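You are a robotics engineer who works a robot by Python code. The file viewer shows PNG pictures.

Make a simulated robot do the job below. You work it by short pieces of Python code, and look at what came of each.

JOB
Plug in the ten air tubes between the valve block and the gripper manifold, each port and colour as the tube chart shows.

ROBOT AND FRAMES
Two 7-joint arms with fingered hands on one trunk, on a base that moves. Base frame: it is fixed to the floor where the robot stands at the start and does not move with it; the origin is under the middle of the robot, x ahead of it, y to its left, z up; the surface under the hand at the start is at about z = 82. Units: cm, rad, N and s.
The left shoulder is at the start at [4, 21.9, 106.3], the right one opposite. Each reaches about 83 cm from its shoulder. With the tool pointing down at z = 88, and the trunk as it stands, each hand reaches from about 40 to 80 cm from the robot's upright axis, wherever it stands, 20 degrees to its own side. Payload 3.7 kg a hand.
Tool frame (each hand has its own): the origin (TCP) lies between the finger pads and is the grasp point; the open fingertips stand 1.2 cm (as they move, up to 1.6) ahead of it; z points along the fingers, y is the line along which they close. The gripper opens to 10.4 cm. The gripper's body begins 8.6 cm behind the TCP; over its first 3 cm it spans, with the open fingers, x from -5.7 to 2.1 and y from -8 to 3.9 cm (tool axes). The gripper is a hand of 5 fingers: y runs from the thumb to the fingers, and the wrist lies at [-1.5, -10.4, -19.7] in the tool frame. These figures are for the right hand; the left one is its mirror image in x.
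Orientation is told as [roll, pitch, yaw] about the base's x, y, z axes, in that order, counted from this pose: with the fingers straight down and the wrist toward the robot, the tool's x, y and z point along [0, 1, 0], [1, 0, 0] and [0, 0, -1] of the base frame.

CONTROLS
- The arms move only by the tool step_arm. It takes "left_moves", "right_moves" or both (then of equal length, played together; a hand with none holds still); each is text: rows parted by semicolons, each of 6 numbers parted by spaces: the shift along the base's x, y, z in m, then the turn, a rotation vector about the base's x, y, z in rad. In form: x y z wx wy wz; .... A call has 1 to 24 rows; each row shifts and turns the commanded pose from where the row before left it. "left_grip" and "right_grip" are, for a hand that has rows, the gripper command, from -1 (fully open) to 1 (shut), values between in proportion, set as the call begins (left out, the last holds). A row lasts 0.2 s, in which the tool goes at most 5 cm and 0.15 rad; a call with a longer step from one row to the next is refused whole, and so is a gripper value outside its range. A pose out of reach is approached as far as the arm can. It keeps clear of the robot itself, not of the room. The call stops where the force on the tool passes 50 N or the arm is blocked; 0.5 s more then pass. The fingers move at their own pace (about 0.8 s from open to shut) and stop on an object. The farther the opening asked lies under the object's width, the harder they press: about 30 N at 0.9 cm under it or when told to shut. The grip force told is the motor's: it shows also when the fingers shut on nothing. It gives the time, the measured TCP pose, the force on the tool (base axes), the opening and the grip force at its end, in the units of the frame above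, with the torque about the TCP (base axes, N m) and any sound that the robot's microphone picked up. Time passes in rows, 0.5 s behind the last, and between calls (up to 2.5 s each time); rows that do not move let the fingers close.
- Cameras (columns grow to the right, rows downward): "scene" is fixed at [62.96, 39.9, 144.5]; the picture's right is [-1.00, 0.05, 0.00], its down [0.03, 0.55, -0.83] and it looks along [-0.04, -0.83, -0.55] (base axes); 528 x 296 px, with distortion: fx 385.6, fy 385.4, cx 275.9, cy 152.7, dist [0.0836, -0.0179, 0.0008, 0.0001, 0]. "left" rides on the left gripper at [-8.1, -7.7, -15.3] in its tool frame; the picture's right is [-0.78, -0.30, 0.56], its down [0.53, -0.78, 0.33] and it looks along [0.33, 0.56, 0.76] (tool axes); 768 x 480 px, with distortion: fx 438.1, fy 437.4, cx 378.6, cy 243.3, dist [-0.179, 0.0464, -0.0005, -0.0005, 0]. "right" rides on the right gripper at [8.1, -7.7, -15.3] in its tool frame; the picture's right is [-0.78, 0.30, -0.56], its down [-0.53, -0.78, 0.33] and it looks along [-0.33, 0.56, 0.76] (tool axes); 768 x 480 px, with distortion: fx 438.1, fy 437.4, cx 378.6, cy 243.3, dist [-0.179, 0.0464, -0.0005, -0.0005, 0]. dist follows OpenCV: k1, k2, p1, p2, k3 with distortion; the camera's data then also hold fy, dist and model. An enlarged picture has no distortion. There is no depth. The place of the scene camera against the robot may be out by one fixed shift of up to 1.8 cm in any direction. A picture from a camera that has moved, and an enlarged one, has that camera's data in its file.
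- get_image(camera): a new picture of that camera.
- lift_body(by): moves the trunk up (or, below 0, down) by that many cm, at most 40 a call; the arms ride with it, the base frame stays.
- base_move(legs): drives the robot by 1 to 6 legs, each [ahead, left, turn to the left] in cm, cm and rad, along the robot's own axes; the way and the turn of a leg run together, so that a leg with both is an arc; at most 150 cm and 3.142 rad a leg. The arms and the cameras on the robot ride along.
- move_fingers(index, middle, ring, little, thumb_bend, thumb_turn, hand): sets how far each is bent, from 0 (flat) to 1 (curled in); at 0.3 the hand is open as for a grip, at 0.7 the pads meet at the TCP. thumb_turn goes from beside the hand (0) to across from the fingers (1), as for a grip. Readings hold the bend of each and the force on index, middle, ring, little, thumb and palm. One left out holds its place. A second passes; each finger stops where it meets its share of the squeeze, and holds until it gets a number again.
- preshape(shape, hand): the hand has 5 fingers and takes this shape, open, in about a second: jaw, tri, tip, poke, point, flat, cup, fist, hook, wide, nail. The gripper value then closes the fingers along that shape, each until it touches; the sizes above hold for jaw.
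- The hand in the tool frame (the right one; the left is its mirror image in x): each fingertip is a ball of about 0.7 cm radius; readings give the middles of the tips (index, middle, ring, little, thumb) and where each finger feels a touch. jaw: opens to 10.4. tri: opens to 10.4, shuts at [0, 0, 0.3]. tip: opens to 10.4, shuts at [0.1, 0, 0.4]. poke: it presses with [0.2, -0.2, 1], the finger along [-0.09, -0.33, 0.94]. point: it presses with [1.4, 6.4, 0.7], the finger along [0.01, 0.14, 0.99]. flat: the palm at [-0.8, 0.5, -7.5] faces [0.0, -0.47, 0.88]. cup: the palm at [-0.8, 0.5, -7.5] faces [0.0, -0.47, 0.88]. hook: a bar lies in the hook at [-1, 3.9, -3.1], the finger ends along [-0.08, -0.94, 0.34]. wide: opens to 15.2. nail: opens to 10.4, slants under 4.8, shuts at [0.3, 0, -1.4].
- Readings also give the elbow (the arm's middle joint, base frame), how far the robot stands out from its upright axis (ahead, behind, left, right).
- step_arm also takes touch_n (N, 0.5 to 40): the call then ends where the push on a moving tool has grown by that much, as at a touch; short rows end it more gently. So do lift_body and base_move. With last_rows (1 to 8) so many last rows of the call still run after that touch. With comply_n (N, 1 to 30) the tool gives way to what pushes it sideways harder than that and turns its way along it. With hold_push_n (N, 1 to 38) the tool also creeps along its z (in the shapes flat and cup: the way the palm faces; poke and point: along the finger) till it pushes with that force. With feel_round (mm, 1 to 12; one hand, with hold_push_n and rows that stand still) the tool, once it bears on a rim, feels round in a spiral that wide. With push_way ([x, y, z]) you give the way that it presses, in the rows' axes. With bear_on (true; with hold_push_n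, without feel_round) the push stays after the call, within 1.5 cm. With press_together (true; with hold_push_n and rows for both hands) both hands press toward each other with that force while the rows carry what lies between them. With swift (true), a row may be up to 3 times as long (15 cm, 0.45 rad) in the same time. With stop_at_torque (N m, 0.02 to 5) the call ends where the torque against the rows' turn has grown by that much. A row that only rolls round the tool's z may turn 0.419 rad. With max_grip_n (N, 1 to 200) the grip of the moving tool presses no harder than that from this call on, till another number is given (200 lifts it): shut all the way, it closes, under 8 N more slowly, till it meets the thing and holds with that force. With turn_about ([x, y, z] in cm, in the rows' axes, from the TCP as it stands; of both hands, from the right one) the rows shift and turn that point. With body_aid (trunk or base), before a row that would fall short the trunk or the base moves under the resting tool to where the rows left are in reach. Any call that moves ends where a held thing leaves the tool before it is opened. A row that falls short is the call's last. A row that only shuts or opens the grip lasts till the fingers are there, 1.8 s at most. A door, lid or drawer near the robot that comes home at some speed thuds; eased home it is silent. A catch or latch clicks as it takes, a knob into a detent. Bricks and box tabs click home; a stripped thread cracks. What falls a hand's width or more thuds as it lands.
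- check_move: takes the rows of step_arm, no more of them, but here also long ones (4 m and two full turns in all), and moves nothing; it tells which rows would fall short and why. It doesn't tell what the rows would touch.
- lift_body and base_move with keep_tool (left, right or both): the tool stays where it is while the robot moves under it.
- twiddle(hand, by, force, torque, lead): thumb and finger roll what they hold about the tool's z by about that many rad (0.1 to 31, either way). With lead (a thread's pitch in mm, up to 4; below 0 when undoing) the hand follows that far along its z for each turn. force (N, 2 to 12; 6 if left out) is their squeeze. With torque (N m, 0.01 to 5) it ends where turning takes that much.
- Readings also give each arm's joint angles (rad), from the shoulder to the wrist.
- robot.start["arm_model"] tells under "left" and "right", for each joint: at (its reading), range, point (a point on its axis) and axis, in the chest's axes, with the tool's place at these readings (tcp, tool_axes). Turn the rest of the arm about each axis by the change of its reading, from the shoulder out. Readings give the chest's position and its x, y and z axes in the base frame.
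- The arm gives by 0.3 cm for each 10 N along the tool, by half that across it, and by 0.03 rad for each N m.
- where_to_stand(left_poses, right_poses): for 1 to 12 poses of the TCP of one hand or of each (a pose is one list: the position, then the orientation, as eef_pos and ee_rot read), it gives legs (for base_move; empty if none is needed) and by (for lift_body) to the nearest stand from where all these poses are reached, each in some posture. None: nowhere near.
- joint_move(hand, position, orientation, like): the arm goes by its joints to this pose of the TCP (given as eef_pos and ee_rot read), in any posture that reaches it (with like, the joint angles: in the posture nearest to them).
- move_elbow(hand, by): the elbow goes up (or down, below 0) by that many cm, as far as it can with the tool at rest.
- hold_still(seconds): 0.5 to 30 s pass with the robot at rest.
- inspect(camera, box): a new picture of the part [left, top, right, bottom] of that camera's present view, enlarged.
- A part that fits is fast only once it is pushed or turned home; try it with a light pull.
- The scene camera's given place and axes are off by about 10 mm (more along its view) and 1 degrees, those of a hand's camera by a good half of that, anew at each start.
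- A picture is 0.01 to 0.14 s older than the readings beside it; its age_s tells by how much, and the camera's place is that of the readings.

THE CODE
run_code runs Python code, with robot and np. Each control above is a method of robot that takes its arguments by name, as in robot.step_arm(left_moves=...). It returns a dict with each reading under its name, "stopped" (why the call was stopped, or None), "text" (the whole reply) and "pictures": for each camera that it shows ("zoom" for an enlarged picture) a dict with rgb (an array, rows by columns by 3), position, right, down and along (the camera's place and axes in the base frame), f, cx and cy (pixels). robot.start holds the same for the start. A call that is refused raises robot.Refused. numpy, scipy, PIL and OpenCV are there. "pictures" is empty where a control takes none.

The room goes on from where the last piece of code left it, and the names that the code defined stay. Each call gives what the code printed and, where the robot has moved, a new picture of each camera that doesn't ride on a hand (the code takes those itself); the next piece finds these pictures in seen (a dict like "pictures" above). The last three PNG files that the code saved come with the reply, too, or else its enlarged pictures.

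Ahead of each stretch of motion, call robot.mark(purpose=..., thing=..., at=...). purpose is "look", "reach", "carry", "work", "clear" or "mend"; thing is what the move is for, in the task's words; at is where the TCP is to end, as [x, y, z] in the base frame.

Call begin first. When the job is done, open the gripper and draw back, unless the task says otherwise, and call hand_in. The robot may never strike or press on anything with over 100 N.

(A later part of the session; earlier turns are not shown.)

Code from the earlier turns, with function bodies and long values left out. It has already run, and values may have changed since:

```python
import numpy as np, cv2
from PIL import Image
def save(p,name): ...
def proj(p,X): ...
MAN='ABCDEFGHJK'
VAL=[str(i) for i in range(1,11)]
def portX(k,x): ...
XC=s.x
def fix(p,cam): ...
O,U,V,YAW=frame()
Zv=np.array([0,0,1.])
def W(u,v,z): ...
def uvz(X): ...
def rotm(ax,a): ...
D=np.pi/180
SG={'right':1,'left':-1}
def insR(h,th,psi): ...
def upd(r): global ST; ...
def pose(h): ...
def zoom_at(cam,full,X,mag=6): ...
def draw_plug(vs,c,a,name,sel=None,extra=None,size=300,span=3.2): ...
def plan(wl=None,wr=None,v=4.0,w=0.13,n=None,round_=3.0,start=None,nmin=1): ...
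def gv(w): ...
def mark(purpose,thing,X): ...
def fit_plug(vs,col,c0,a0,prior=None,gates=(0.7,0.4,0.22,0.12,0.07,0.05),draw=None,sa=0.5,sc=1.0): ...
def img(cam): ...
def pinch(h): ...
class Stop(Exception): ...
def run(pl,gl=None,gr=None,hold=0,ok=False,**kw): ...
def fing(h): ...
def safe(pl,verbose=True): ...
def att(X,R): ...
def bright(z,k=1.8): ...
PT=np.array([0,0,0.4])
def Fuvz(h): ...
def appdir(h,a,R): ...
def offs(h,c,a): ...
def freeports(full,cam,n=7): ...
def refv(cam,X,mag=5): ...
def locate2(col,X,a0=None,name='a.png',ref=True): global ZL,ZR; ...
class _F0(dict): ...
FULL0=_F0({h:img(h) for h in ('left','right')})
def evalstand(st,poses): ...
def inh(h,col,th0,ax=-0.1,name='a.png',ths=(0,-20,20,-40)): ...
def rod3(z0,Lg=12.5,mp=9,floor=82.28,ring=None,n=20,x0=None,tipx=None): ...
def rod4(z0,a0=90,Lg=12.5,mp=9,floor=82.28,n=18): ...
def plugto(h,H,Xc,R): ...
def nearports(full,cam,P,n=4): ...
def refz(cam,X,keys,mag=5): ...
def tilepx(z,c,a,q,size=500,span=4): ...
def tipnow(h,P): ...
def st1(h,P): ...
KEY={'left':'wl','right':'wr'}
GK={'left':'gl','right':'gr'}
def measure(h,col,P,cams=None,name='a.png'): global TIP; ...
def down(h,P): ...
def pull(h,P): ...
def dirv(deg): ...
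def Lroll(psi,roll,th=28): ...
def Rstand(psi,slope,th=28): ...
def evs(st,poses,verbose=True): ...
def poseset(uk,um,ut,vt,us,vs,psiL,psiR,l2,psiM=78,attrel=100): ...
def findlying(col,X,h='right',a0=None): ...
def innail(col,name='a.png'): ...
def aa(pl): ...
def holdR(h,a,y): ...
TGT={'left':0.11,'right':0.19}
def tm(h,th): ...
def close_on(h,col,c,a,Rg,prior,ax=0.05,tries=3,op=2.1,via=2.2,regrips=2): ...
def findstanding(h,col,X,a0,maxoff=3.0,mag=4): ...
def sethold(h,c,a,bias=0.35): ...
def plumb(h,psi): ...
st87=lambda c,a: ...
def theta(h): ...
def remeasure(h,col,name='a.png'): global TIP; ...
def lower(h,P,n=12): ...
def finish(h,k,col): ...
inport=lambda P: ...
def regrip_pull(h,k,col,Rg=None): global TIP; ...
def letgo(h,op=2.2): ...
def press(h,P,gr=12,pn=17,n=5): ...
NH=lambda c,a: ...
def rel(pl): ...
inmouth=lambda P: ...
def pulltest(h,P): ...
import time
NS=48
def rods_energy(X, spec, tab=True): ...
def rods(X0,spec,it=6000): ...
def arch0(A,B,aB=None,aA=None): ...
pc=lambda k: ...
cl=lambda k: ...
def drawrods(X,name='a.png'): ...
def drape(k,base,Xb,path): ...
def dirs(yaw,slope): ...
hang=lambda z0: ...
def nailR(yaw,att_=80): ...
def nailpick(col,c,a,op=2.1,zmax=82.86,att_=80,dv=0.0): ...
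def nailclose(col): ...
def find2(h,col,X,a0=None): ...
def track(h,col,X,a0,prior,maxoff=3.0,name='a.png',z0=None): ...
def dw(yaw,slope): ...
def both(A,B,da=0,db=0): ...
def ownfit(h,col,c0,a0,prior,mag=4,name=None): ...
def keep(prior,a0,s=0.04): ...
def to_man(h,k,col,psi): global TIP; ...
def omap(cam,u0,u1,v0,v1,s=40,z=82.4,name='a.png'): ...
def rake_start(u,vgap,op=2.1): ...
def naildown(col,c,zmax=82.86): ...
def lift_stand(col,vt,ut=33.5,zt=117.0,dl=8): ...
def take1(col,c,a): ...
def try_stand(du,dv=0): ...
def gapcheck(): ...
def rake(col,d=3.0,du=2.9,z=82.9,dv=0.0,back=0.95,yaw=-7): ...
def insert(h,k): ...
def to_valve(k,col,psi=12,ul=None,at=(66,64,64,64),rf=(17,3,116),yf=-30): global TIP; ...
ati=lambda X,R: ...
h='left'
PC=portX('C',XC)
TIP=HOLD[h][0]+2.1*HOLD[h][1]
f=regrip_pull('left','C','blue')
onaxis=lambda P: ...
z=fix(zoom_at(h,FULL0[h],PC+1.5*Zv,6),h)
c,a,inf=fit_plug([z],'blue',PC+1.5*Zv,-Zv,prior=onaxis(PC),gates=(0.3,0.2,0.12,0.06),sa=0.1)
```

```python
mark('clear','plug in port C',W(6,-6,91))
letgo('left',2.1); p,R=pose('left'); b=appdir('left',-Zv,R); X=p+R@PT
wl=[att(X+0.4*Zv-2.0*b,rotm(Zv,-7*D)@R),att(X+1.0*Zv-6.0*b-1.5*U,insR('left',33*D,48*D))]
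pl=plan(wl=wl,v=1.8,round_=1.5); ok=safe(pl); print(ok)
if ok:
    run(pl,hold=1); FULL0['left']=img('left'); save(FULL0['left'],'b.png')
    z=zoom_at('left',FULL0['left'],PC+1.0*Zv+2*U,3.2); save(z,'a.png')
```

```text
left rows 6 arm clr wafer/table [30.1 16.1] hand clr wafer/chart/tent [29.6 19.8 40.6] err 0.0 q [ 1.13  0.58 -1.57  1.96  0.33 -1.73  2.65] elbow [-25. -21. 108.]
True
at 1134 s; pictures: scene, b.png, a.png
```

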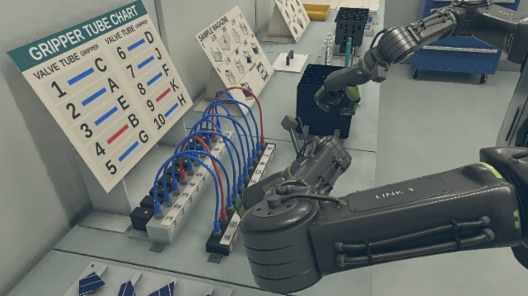

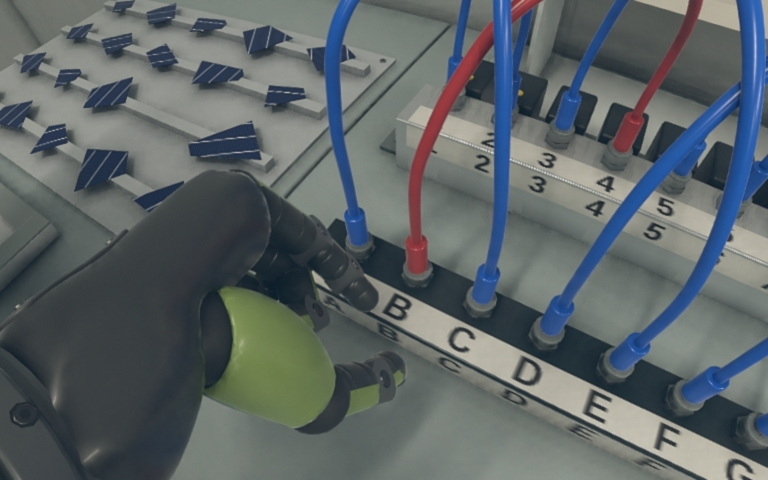

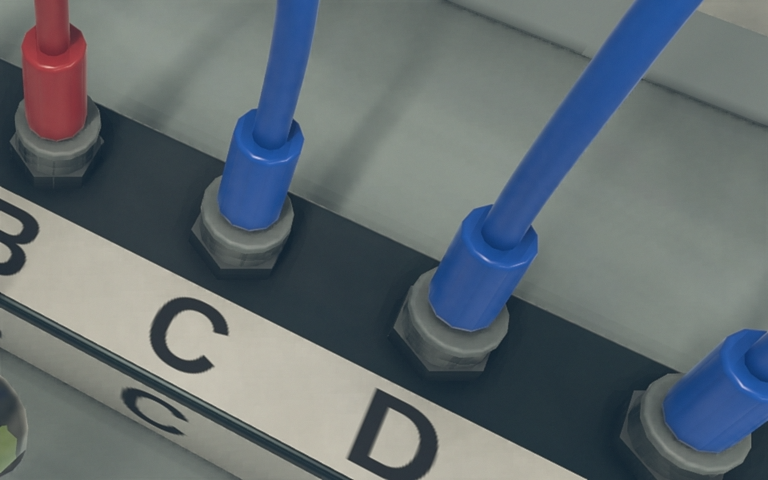

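```python
COL={k:'blue' for k in list(MAN)+VAL}; COL.update({'B':'red','K':'red','4':'red','9':'red'})
def seats(cam,keys,name='a.png',mag=6):
    full=FULL0[cam]; tiles=[]; out={}
    for k in keys:
        P=portX(k,XC); q=proj(fix(full,cam),P+1.2*Zv)[0]
        if not(8<q[0]<full['rgb'].shape[1]-8 and 8<q[1]<full['rgb'].shape[0]-8): continue
        z=fix(zoom_at(cam,full,P+1.2*Zv,mag),cam)
        c,a,inf=fit_plug([z],COL[k],P+1.3*Zv,-Zv,prior=lambda c,a,P=P:np.r_[(c-P)[:2]/0.05,a[:2]/0.02],gates=(0.35,0.2,0.12,0.06),sa=0.1)
        out[k]=(round(c[2]-P[2],2),inf['n'][0])
        q=proj(z,P+0.9*Zv)[0]; s=z['f']/((P-z['position'])@z['along']); r=int(2.2*s); im=cv2.copyMakeBorder(z['rgb'],r,r,r,r,cv2.BORDER_CONSTANT); x,y=int(np.clip(q[0],0,z['rgb'].shape[1]))+r,int(np.clip(q[1],0,z['rgb'].shape[0]))+r
        t=cv2.resize(im[y-r:y+r,x-r:x+r],(230,230)); cv2.putText(t,k,(6,24),0,0.8,(255,255,0),2); tiles.append(t)
    while len(tiles)%5: tiles.append(np.zeros((230,230,3),np.uint8))
    Image.fromarray(np.vstack([np.hstack(tiles[i:i+5]) for i in range(0,len(tiles),5)])).save(name); print(cam,out)
seats('left',['A','B','C','D','E','F','1','2','3','4'])
seats('right',['D','E','F','G','H','J','K','8','9','10'],name='b.png')
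```

```text
left {'A': (np.float64(1.21), 175), 'B': (np.float64(1.25), 176), 'C': (np.float64(1.36), 178), 'D': (np.float64(1.44), 166), 'E': (np.float64(1.22), 159), 'F': (np.float64(1.37), 281), '1': (np.float64(1.24), 86), '2': (np.float64(1.21), 108), '3': (np.float64(1.25), 237), '4': (np.float64(1.25), 245)}
right {'E': (np.float64(1.38), 383), 'F': (np.float64(1.5), 365), 'G': (np.float64(1.63), 347), 'H': (np.float64(1.52), 329), 'J': (np.float64(1.35), 317), 'K': (np.float64(1.34), 324), '8': (np.float64(1.49), 232), '9': (np.float64(1.36), 261), '10': (np.float64(1.36), 228)}
at 1134 s; pictures: a.png, b.png
```

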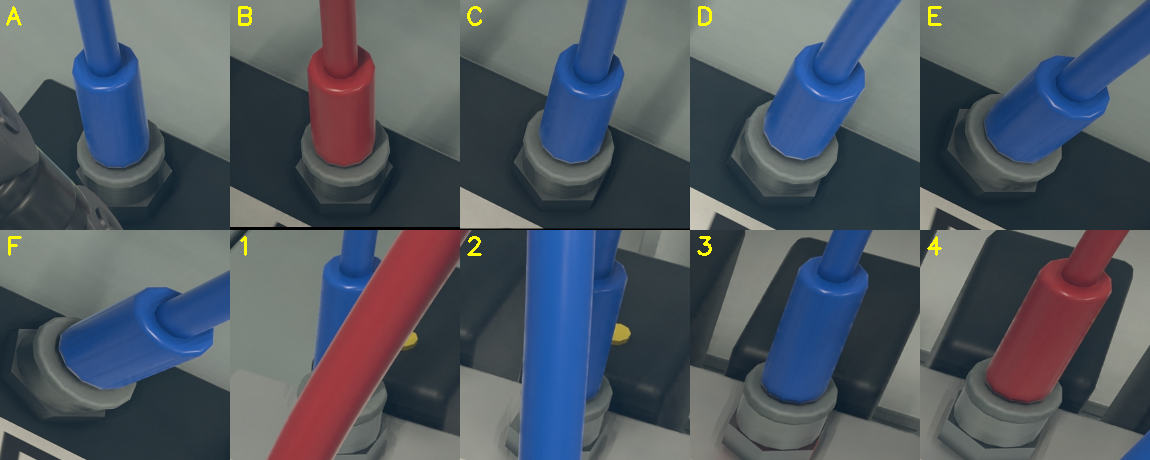

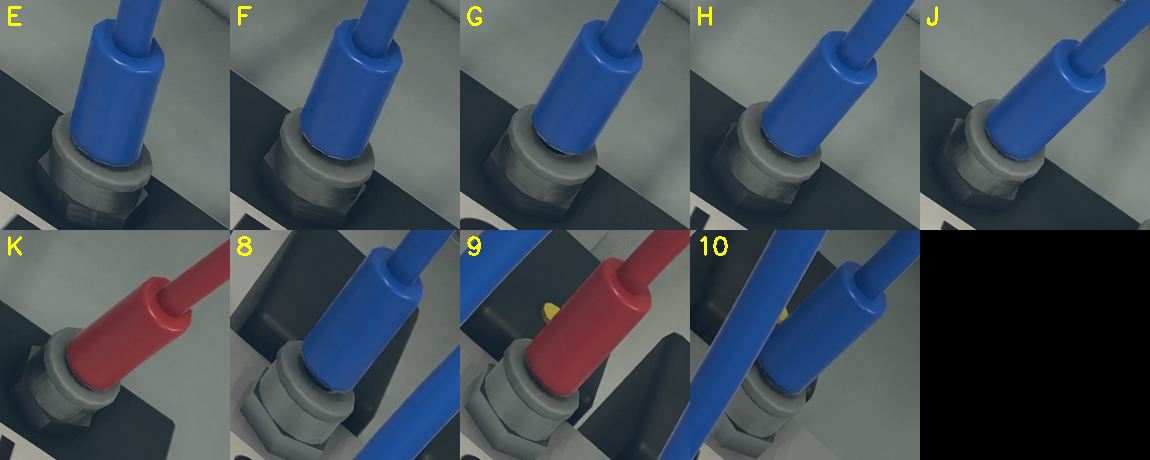

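```python
FULL0['scene']=img('scene')
seats('scene',list(MAN)+VAL,name='a.png')
seats('left',['4','5','6','G'],name='b.png'); seats('right',['5','6','7','8','D'],name='c.png')
```

```text
Traceback (most recent call last):
  File "code390", line 2, in <module>
    seats('scene',list(MAN)+VAL,name='a.png')
    ~~~~~^^^^^^^^^^^^^^^^^^^^^^^^^^^^^^^^^^^^
  File "code389", line 3, in seats
    full=FULL0[cam]; tiles=[]; out={}
         ~~~~~^^^^^
  File "code169", line 9, in __getitem__
    f=dict(dict.__getitem__(s,h)); f.update(cam_from_tcp(h,*pose(h))); return f
                                                            ~~~~^^^
  File "code15", line 13, in pose
    def pose(h): return np.array(ST[h+'_eef_pos']),rpy2R(ST[h+'_ee_rot'])
                                 ~~^^^^^^^^^^^^^^
KeyError: 'scene_eef_pos'
at 1134 s; pictures: none, as the robot has not moved
```

```python
sc=img('scene'); print(uvz(sc['position']).round(1))
z=zoom_at('scene',sc,W(12,0,87),6); save(z,'a.png')
z=zoom_at('scene',sc,W(18,13,89.5),5); save(z,'b.png')
seats('right',['5','6','7','8','D'],name='c.png')
```

```text
[-54.9 -27.  144.5]
right {'8': (np.float64(1.49), 231)}
at 1134 s; pictures: a.png, b.png, c.png
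```

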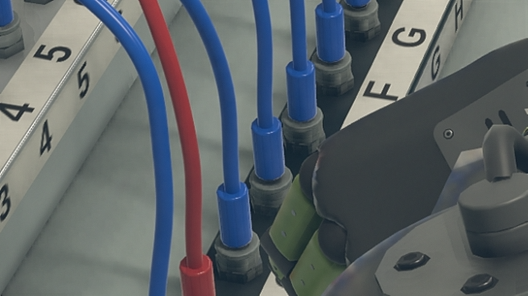

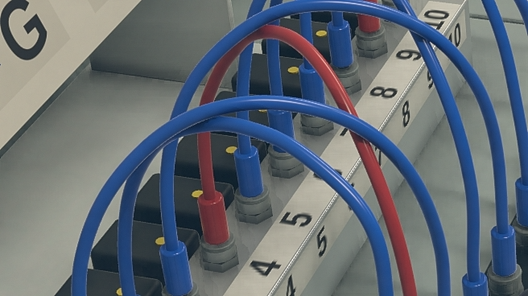

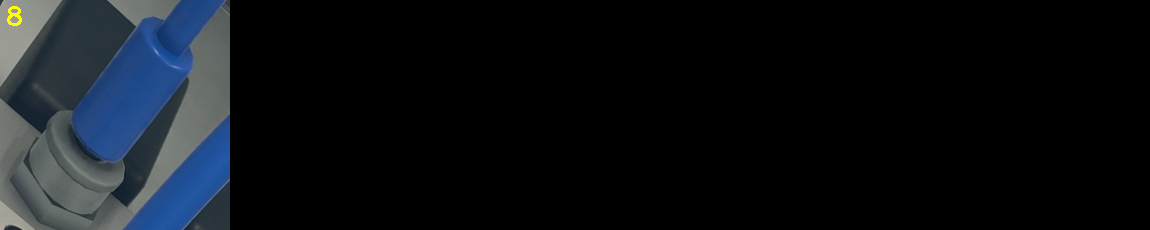

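```python
def feet(cam,keys,name,r_=1.3,S=300):
    full=FULL0[cam]; tiles=[]
    for k in keys:
        P=portX(k,XC); z=fix(zoom_at(cam,full,P+0.3*Zv,6),cam); q=proj(z,P+0.2*Zv)[0]; s=z['f']/((P-z['position'])@z['along']); r=int(r_*s)
        im=cv2.copyMakeBorder(bright(z,1.6),r,r,r,r,cv2.BORDER_CONSTANT); x,y=int(np.clip(q[0],0,z['rgb'].shape[1]))+r,int(np.clip(q[1],0,z['rgb'].shape[0]))+r
        t=cv2.resize(im[y-r:y+r,x-r:x+r],(S,S),interpolation=cv2.INTER_CUBIC); cv2.putText(t,k,(6,24),0,0.8,(255,255,0),2); tiles.append(t)
    while len(tiles)%4: tiles.append(np.zeros((S,S,3),np.uint8))
    Image.fromarray(np.vstack([np.hstack(tiles[i:i+4]) for i in range(0,len(tiles),4)])).save(name)
feet('right',['E','F','G','H','J','K','8','9'],'a.png'); feet('left',['A','B','C','D','E','F','3','5'],'b.png')
```

```text
at 1134 s; pictures: a.png, b.png
```

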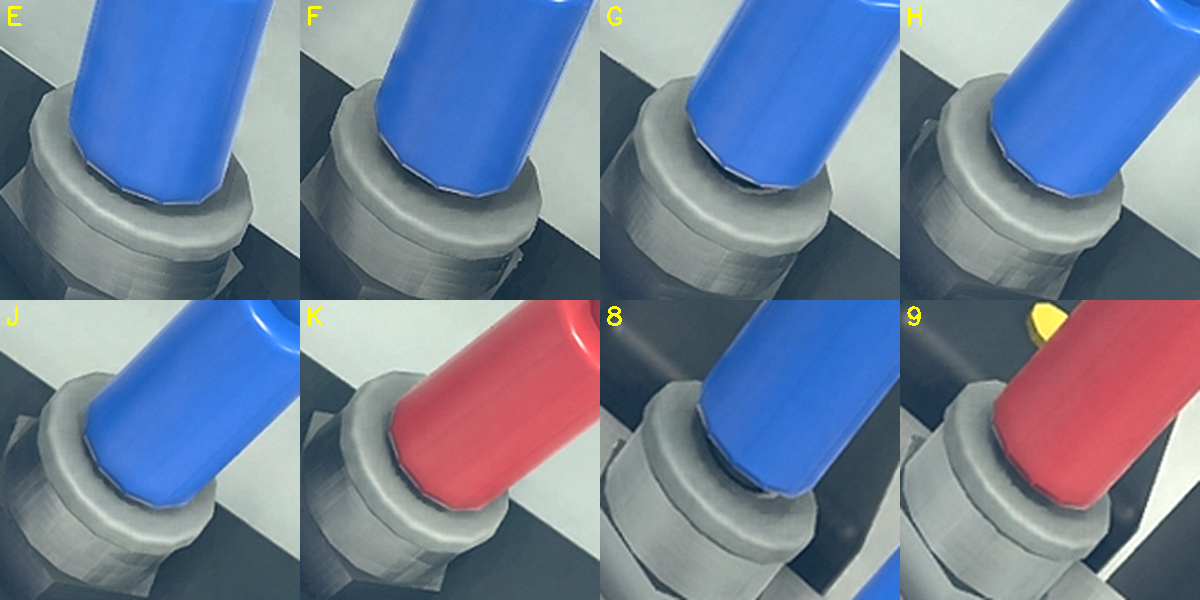

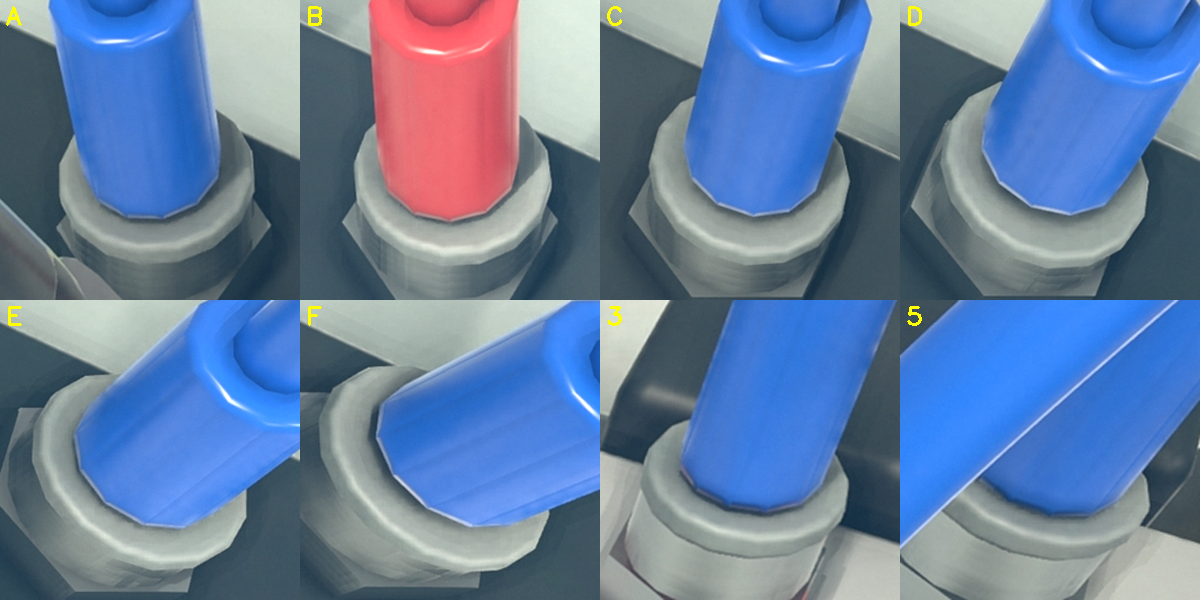

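```python
def reseat(h,k,psi,th=29,pre=None):
    global TIP
    P=portX(k,XC); Rg=insR(h,th*D,psi*D); b=appdir(h,-Zv,Rg); tgt=np.array([0.3,TGT[h],-0.05]); c=P+1.4*Zv; G=c+tgt[0]*Zv-tgt[1]*b-tgt[2]*Rg[:,1]
    pl=plan(**{KEY[h]:(pre or [])+[att(G-3.2*b+0.5*Zv,Rg),att(G,Rg)]},v=1.8,round_=1.2)
    if not safe(pl) or aa(pl)[0]<3: print(aa(pl)); raise Stop('unsafe')
    mark('reach','plug in port '+k,G); run(pl,hold=1,**{GK[h]:gv(2.0)})
    for i in range(3):
        c,a,inf=ownfit(h,COL[k],c,-Zv,lambda c,a:np.r_[(c[2]-P[2]-1.4)/0.03,a[:2]/0.03],name='c.png'); e=offs(h,c,-Zv)-tgt; print('err',e.round(2),inf['n'])
        if inf['n'][0]<40: raise Stop('poor fit')
        if (abs(e[1])<0.08 and abs(e[2])<0.15 and abs(e[0])<0.25) or i==2: break
        A=np.zeros((1,6)); A[0,:3]=(e[0]*-Zv+e[1]*b+e[2]*Rg[:,1])/100; run({h:A},hold=1)
    p,R=pose(h); TIP=R.T@(P-0.7*Zv-p); mark('work','press plug home in port '+k,G-0.3*Zv)
    run({h:np.zeros((2,6))},max_grip_n=12,ok=True,**{GK[h]:1}); st1(h,P)
    r=run({h:np.tile([0,0,-0.0028,0,0,0],(4,1))},hold=1,ok=True); st1(h,P)
    return r
def unload(h):
    F=Fuvz(h); A=np.zeros((2,6)); A[:,2]=max(F[2]-1.5,0)/13.6/200; run({h:A},ok=True); print(Fuvz(h).round(1)); run({h:np.zeros((1,6))},ok=True,max_grip_n=4,**{GK[h]:gv(2.0)})
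GATES=(0.4,0.25,0.12,0.06)
r=reseat('left','D',76)
```

```text
left rows 7 arm clr wafer/table [25.1 15.8] hand clr wafer/chart/tent [24.6 19.4 35.6] err 0.0 q [ 1.14  0.08 -1.43  1.2   0.43 -1.91  2.76] elbow [ -9. -21. 107.]
err [ 0.01 -0.04 -0.05] [92]
1137.6 tip [ 0.17  0.08 -0.72] F [0.5 1.1 1. ] grip 5.4 [6.1, 0.0, 0.0, 0.0, 6.0, 0.0] (-0.09, 0.03) x -0.06 -0.04
1138.8 tip [ 0.18  0.02 -1.3 ] F [0.1 0.3 8.6] grip 11.8 [11.0, 0.1, 0.1, 0.0, 11.5, 0.0] (-0.0, -0.15) x -0.13 -0.17
at 1139 s; pictures: scene, c.png
```

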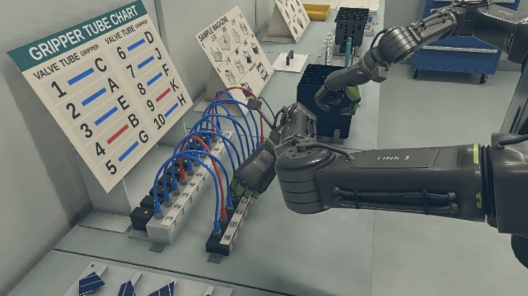

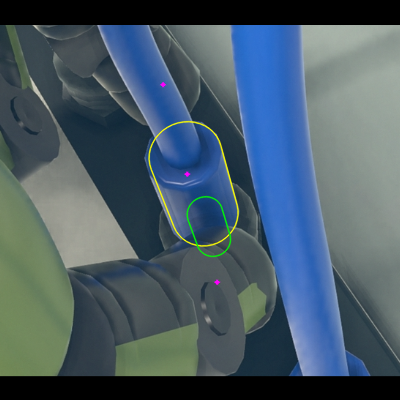

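```python
h='left'; PD=portX('D',XC)
r=run({h:np.tile([0,0,-0.0017,0,0,0],(2,1))},hold=1,ok=True); st1(h,PD)
unload(h); p,R=pose(h); b=appdir(h,-Zv,R); X=p+R@PT; mark('clear','plug in port D',X-5.5*b+1.5*Zv)
pl=plan(wl=[att(X+0.7*Zv-2.0*b,rotm(Zv,-3*D)@R),att(X+1.8*Zv-5.5*b+1.0*U,rotm(Zv,-14*D)@R)],v=1.8,round_=1.5); print(safe(pl)); run(pl,hold=1)
FULL0['left']=img('left'); seats('left',['C','D','E','F','G'],name='a.png'); feet('left',['C','D','E','F'],'b.png')
```

```text
1139.5 tip [ 0.08  0.15 -1.44] F [ 1.1  0.9 13.3] grip 11.8 [11.8, 0.0, 0.0, 0.0, 12.3, 0.1] (-0.14, -0.22) x -0.26 -0.17
[0.4 1.3 1.2]
left rows 5 arm clr wafer/table [25.4 15.4] hand clr wafer/chart/tent [24.9 19.9 36. ] err 0.0 q [ 1.18  0.23 -1.55  1.61  0.5  -1.93  2.78] elbow [-14. -20. 108.]
True
left {'C': (np.float64(1.42), 183), 'D': (np.float64(1.09), 179), 'E': (np.float64(1.22), 174), 'F': (np.float64(1.32), 158), 'G': (np.float64(1.49), 190)}
at 1143 s; pictures: scene, a.png, b.png
```

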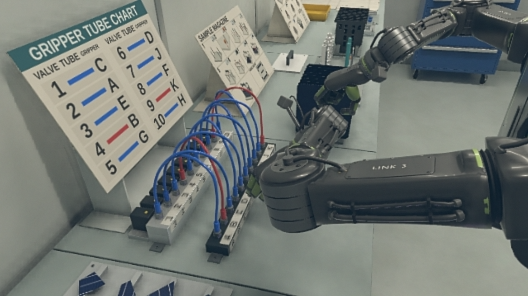

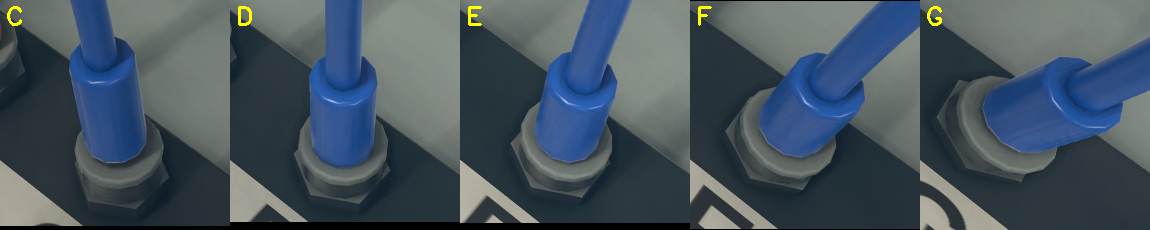

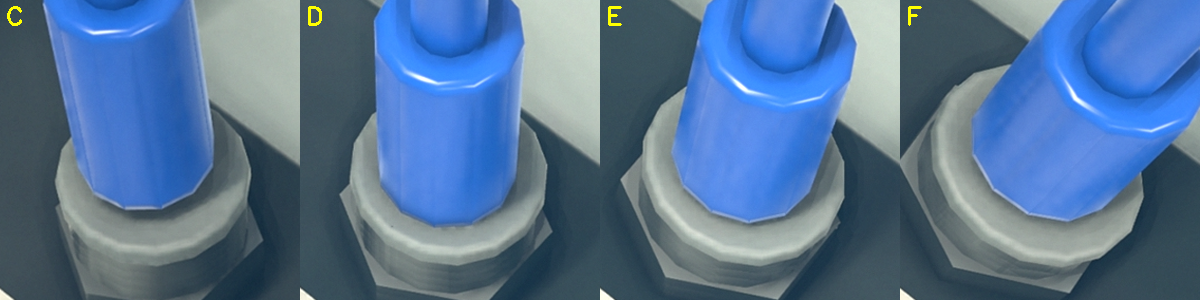

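```python
def reseat(h,k,psi,th=29,pre=None):
    global TIP
    P=portX(k,XC); Rg=insR(h,th*D,psi*D); b=appdir(h,-Zv,Rg); tgt=np.array([0.3,TGT[h]+0.02,-0.05]); c=P+1.4*Zv; G=c+tgt[0]*Zv-tgt[1]*b-tgt[2]*Rg[:,1]
    pl=plan(**{KEY[h]:(pre or [])+[att(G-3.2*b+0.5*Zv,Rg),att(G,Rg)]},v=1.8,round_=1.2)
    if not safe(pl) or aa(pl)[0]<3: print(aa(pl)); raise Stop('unsafe')
    mark('reach','plug in port '+k,G); run(pl,hold=1,**{GK[h]:gv(2.0)})
    for i in range(3):
        c,a,inf=ownfit(h,COL[k],c,-Zv,lambda c,a:np.r_[(c[2]-P[2]-1.4)/0.03,a[:2]/0.03],name='c.png'); e=offs(h,c,-Zv)-tgt; print('err',e.round(2),inf['n'])
        if inf['n'][0]<40: raise Stop('poor fit')
        if (abs(e[1])<0.08 and abs(e[2])<0.15 and abs(e[0])<0.25) or i==2: break
        A=np.zeros((1,6)); A[0,:3]=(e[0]*-Zv+e[1]*b+e[2]*Rg[:,1])/100; run({h:A},hold=1)
    p,R=pose(h); TIP=R.T@(P-0.7*Zv-p); mark('work','press plug home in port '+k,G-0.3*Zv)
    run({h:np.zeros((2,6))},max_grip_n=12,ok=True,**{GK[h]:1}); st1(h,P)
    r=run({h:np.tile([0,0,-0.0028,0,0,0],(5,1))},hold=1,ok=True); st1(h,P)
    unload(h); return r
def backoff(h):
    p,R=pose(h); b=appdir(h,-Zv,R); X=p+R@PT; return [att(X+0.7*Zv-2.2*b,rotm(Zv,SG[h]*3*D)@R),att(X+1.2*Zv-4.4*b,rotm(Zv,SG[h]*7*D)@R)]
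r=reseat('left','C',72,th=27)
```

```text
left rows 6 arm clr wafer/table [29.4 16.2] hand clr wafer/chart/tent [28.9 19.1 39.3] err 0.0 q [ 1.18  0.24 -1.5   1.39  0.52 -1.88  2.75] elbow [-14. -20. 108.]
err [ 0.16 -0.04  0.18] [103]
err [ 0.05  0.01 -0.06] [100]
1147.1 tip [-0.03 -0.03 -0.84] F [ 0.9  0.5 -0.4] grip 5.2 [6.7, 0.0, 0.1, 0.0, 7.6, 0.1] (-0.05, 0.07) x -0.13 -0.02
1148.4 tip [ 0.03 -0.03 -1.43] F [ 0.3 -3.4 12.6] grip 11.5 [12.9, 0.1, 0.1, 0.0, 15.0, 0.1] (0.05, 0.16) x -0.5 -0.17
[ 0.9 -1.8  1.1]
at 1151 s; pictures: scene, c.png
```

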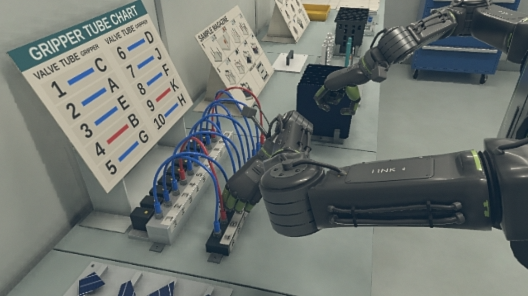

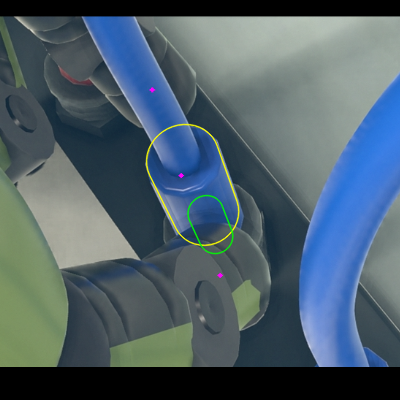

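```python
mark('clear','plug in port C',W(-10,-6,100)); TGT['right']=0.10
upd(robot.preshape(shape='tip',hand='right'))
wl=backoff('left')+[att(W(-10,-6,100),insR('left',28*D,15*D))]
PH=portX('H',XC); Rg=insR('right',30*D,82*D); b=appdir('right',-Zv,Rg)
wr=[att(PH+3.2*Zv-7*b,insR('right',33*D,76*D))]
pl=both(plan(wl=wl,v=2.6,round_=2)['left'],plan(wr=wr,v=2.4)['right'],0,4); ok=safe(pl); cl_=aa(pl); print(ok,cl_)
if ok and cl_[0]>3:
    mark('reach','plug in port H',PH+1.6*Zv); run(pl,gr=gv(2.0),hold=1)
    FULL0['right']=img('right'); FULL0['left']=img('left'); save(FULL0['right'],'c.png')
    seats('right',['5','6','7','8','9','10','F','G','H','J'],name='a.png'); seats('left',['A','B','C','D','E','1','2','3','4','5'],name='b.png')
```

```text
left rows 16 arm clr wafer/table [30.7 15.8] hand clr wafer/chart/tent [30.2 19.9 40.1] err 0.0 q [ 1.31  1.36 -1.39  2.23  0.84 -1.05  1.73] elbow [-43. -33. 118.]
right rows 16 arm clr wafer/table [ 8.7 14.6] hand clr wafer/chart/tent [10.1 25.4 28.3] err 0.0 q [ 0.99  0.46 -1.33  1.76  0.22 -1.68  2.41] elbow [ 45. -39. 104.]
True (9.8, 1)
right {'7': (np.float64(1.29), 228), '8': (np.float64(1.56), 229), '9': (np.float64(1.41), 242), '10': (np.float64(1.44), 239), 'F': (np.float64(1.57), 164), 'G': (np.float64(1.77), 158), 'H': (np.float64(1.67), 171), 'J': (np.float64(1.49), 173)}
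left {'A': (np.float64(0.99), 164), 'B': (np.float64(0.94), 153), 'C': (np.float64(1.04), 319), 'D': (np.float64(0.99), 314), 'E': (np.float64(1.09), 320), '1': (np.float64(1.1), 354), '2': (np.float64(1.08), 313), '3': (np.float64(1.1), 172), '4': (np.float64(1.13), 330), '5': (np.float64(1.07), 146)}
at 1156 s; pictures: scene, c.png, a.png, b.png
```

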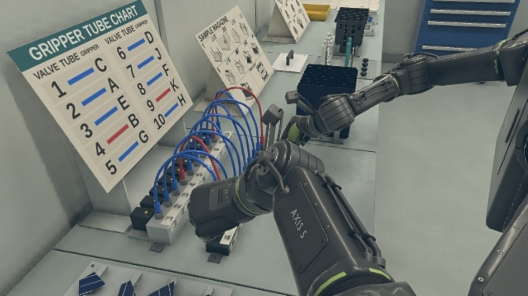

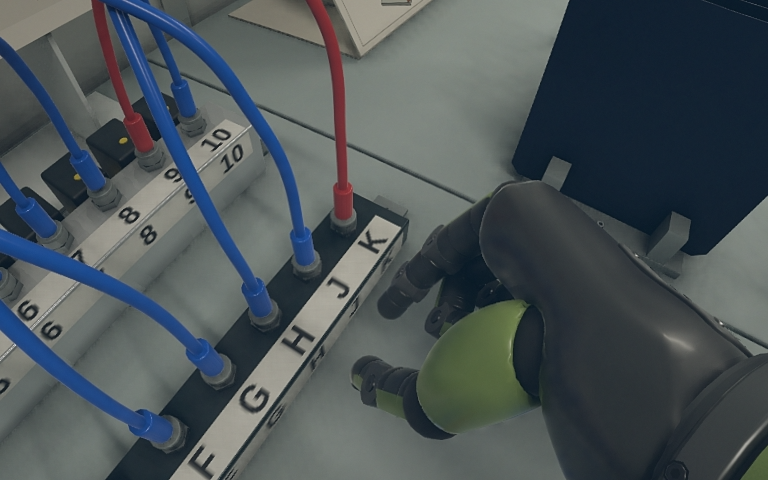

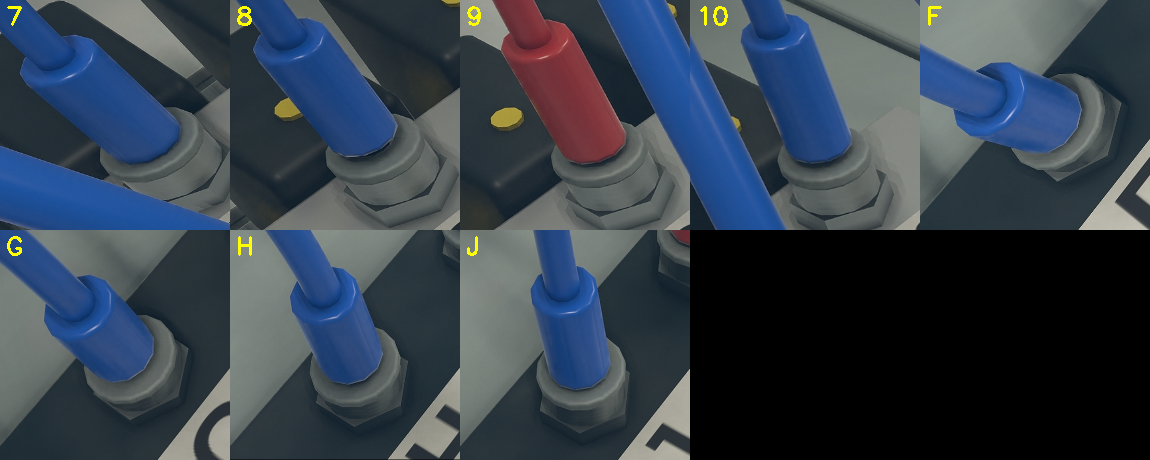

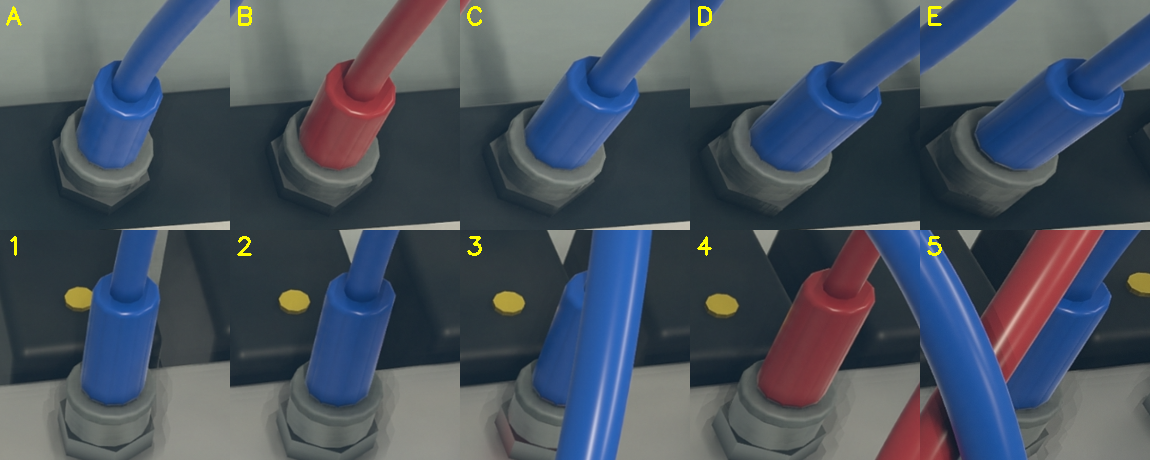

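```python
r=reseat('right','H',82,th=30)
```

```text
right rows 6 arm clr wafer/table [ 8.3 14.6] hand clr wafer/chart/tent [15.  19.7 25.4] err 0.0 q [ 1.07  0.23 -1.31  1.32  0.26 -1.61  2.37] elbow [ 39. -35. 105.]
err [0.07 0.07 0.14] [131]
1159.1 tip [ 0.02 -0.08 -0.91] F [ 0.1 -1.1  0.1] grip 6.5 [11.0, 0.0, 0.0, 0.0, 11.1, 0.1] (-0.16, 0.1) x 0.48 0.08
1160.5 tip [ 0.04  0.05 -1.3 ] F [ 1.  -4.4 14.1] grip 12.7 [13.7, 0.1, 0.0, 0.0, 14.7, 0.0] (-0.04, 0.11) x 0.28 0.17
[ 1.4 -2.   2.2]
at 1163 s; pictures: scene, c.png
```

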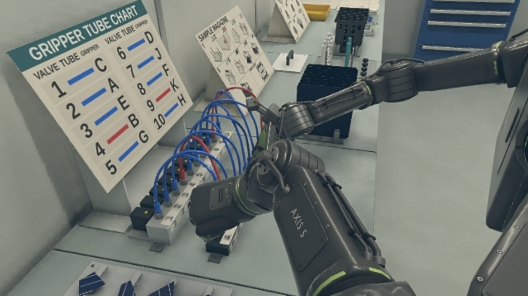

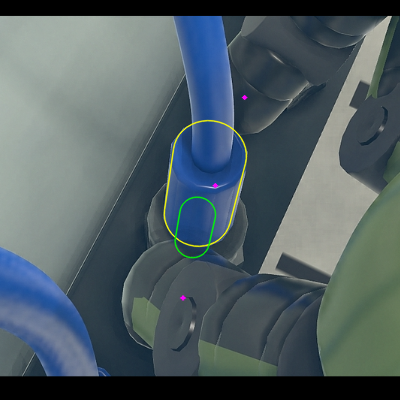

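```python
def hop(h):
    p,R=pose(h); b=appdir(h,-Zv,R); return [att(p+R@PT+0.6*Zv-3.2*b,R)]
TGT['right']=0.07
r=reseat('right','G',82,th=30,pre=hop('right'))
r=reseat('right','F',82,th=30,pre=hop('right'))
```

```text
right rows 7 arm clr wafer/table [ 8.4 14.3] hand clr wafer/chart/tent [16.1 19.7 25.7] err 0.0 q [ 1.06  0.13 -1.31  1.29  0.23 -1.66  2.4 ] elbow [ 36. -34. 105.]
err [-0.06  0.17  0.05] [127]
err [0.06 0.02 0.  ] [124]
1166.6 tip [-0.08 -0.01 -0.9 ] F [-0.1 -0.6  0. ] grip 12.5 [9.9, 0.0, 0.1, 0.0, 11.1, 0.1] (-0.2, 0.08) x 0.36 0.02
1168.0 tip [-0.05 -0.01 -1.3 ] F [ 0.8 -2.5 12.3] grip 11.9 [12.3, 0.1, 0.0, 0.1, 13.6, 0.0] (-0.19, 0.06) x 0.36 0.31
[-1.1 -2.1  2. ]
right rows 7 arm clr wafer/table [ 9.5 14. ] hand clr wafer/chart/tent [20.  19.7 29.2] err 0.0 q [ 1.05  0.02 -1.31  1.22  0.2  -1.68  2.42] elbow [ 32. -33. 105.]
err [-0.03 -0.02 -0.02] [123]
1173.3 tip [ 0.01 -0.22 -0.75] F [ 0.4 -0.3 -0.2] grip 11.7 [10.5, 0.0, 0.0, 0.0, 10.0, 0.0] (-0.05, -0.04) x 0.14 -0.03
1174.9 tip [ 0.11  0.02 -1.22] F [ 0.6 -2.8 13.8] grip 12.0 [13.9, 0.0, 0.1, 0.0, 13.0, 0.1] (0.0, -0.06) x 0.14 0.13
[ 0.3 -1.7  2.5]
at 1177 s; pictures: scene, c.png
```

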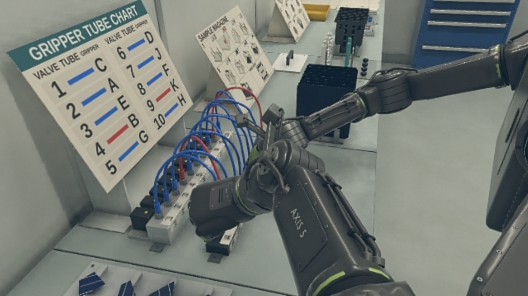

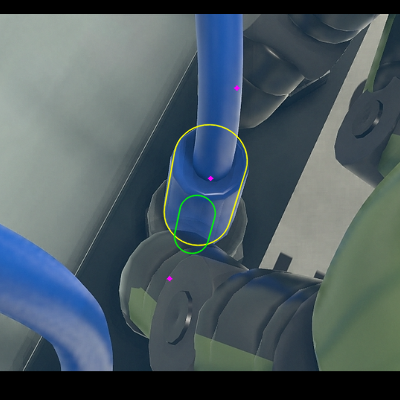

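```python
h='right'; mark('clear','plug in port F',W(25,-11,92))
pl=plan(wr=hop(h)+[att(W(25,-11,91.5),insR(h,36*D,66*D))],v=2.0,round_=1.5); print(safe(pl),aa(pl)); run(pl,hold=1)
FULL0['right']=img('right'); save(FULL0['right'],'c.png')
seats('right',['5','6','7','8','9','10','E','F','G','H','J','K'],name='a.png'); feet('right',['F','G','H','J','6','7','8','9'],'b.png')
```

```text
right rows 8 arm clr wafer/table [ 8.5 14. ] hand clr wafer/chart/tent [18.1 20.5 33. ] err 0.0 q [ 0.94  0.53 -1.31  2.02  0.18 -1.69  2.37] elbow [ 46. -41. 104.]
True (15.6, 0)
right {'5': (np.float64(1.23), 198), '6': (np.float64(1.22), 151), '7': (np.float64(1.17), 120), '8': (np.float64(1.47), 198), '9': (np.float64(1.31), 406), '10': (np.float64(1.34), 387), 'E': (np.float64(1.33), 224), 'F': (np.float64(1.26), 209), 'G': (np.float64(1.26), 218), 'H': (np.float64(1.25), 224), 'J': (np.float64(1.3), 225), 'K': (np.float64(1.31), 220)}
at 1179 s; pictures: scene, c.png, a.png, b.png
```

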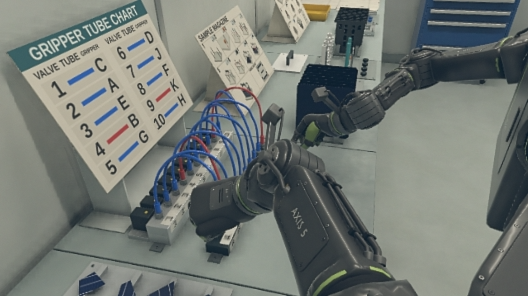

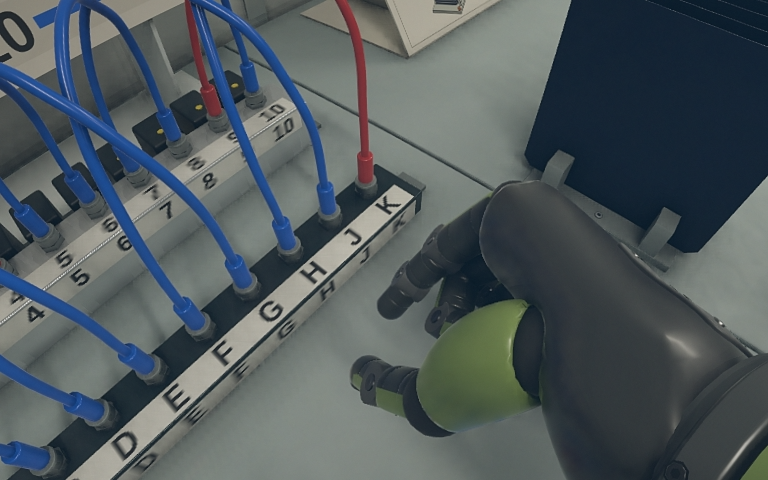

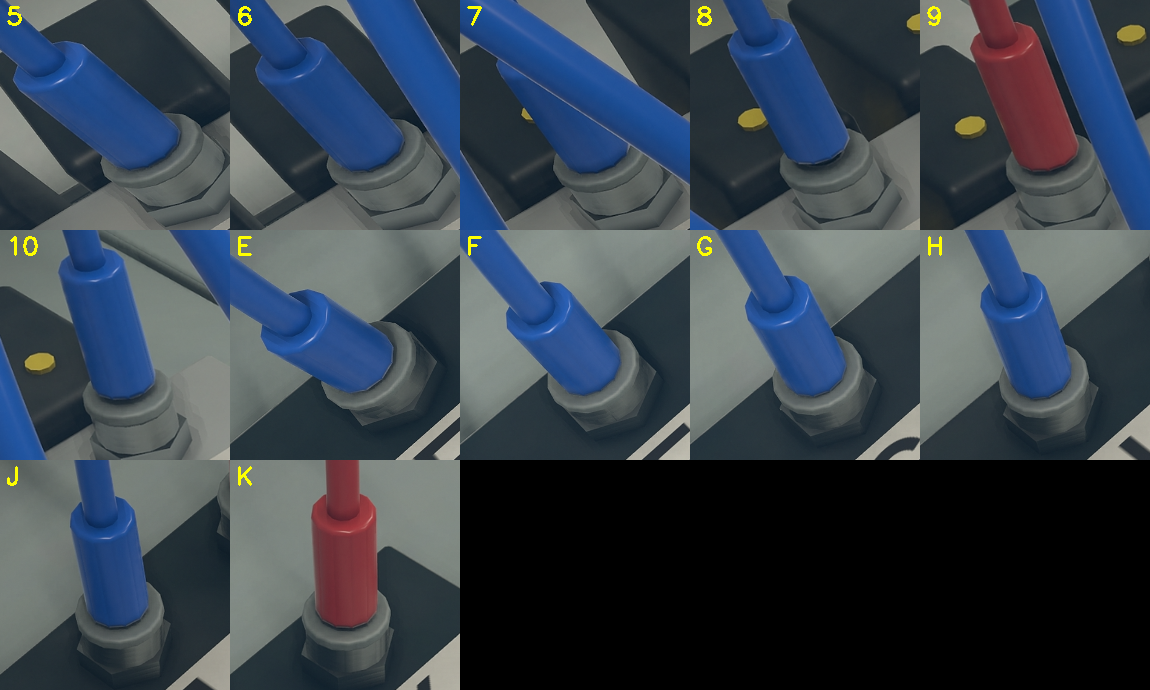

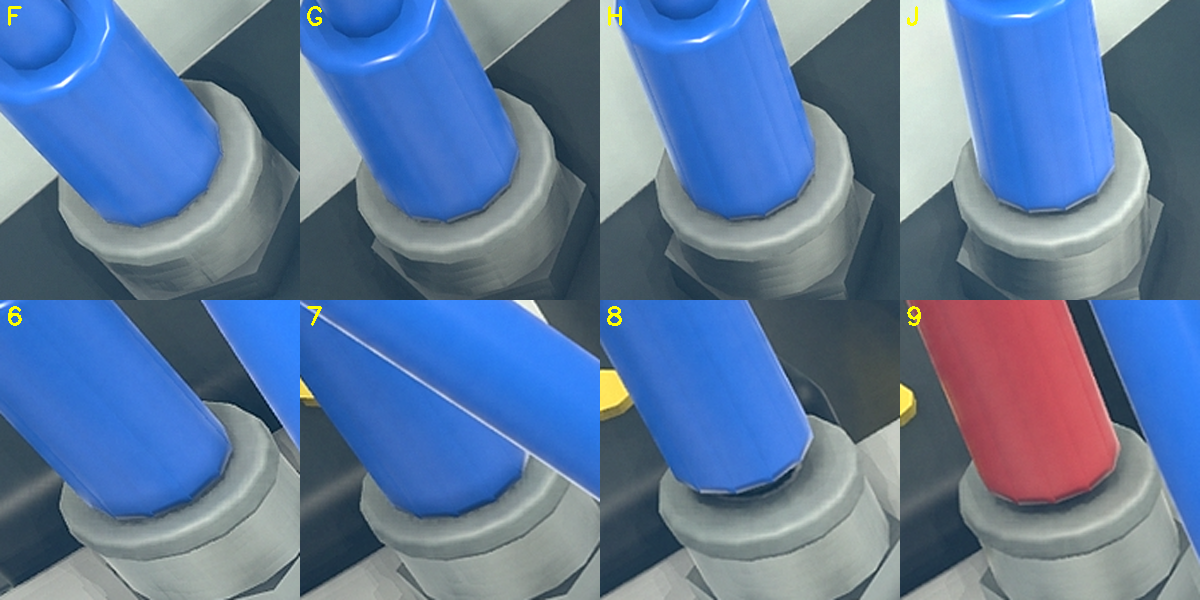

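```python
pairs=[('9','K'),('10','H'),('8','F'),('7','J'),('6','D'),('5','G'),('4','B'),('3','E'),('2','A'),('1','C')]
X0_=np.array([arch0(pc(a_),pc(b_)) for a_,b_ in pairs])
for i,(a_,b_) in enumerate(pairs):
    bump=np.sin(np.linspace(0,np.pi,NS+1))**2; X0_[i,:,2]+=bump*(1.2 if int(a_)%2 and a_!='9' else -0.6)
t0=time.time(); XA=rods(X0_,[(cl(a_),cl(b_)) for a_,b_ in pairs],it=1200); print(time.time()-t0,XA[:,:,2].max(1).round(1))
# overlay on pictures
for cam,nm in (('right','a.png'),('scene','b.png')):
    full=fix(img(cam),cam) if cam!='scene' else fix(zoom_at('scene',sc,W(24,7,96),2.5),'scene'); im=full['rgb'].copy()
    for x in XA:
        q=proj(full,np.array([W(*y) for y in x])); 
        for u_,v_ in q:
            if 0<u_<im.shape[1] and 0<v_<im.shape[0]: cv2.circle(im,(int(u_),int(v_)),1,(255,255,0),-1)
    for u_ in (-6,10,26,42):
        q=proj(full,np.array([W(u_,21.4,94),W(u_,25,104)])); cv2.line(im,tuple(q[0].astype(int).tolist()),tuple(q[1].astype(int).tolist()),(0,255,0),1)
    Image.fromarray(im).save(nm)
```

```text
7.226048707962036 [104.2 103.3 103.2 103.8 103.2 103.8 103.3 103.7 103.9 103.6]
at 1179 s; pictures: a.png, b.png
```

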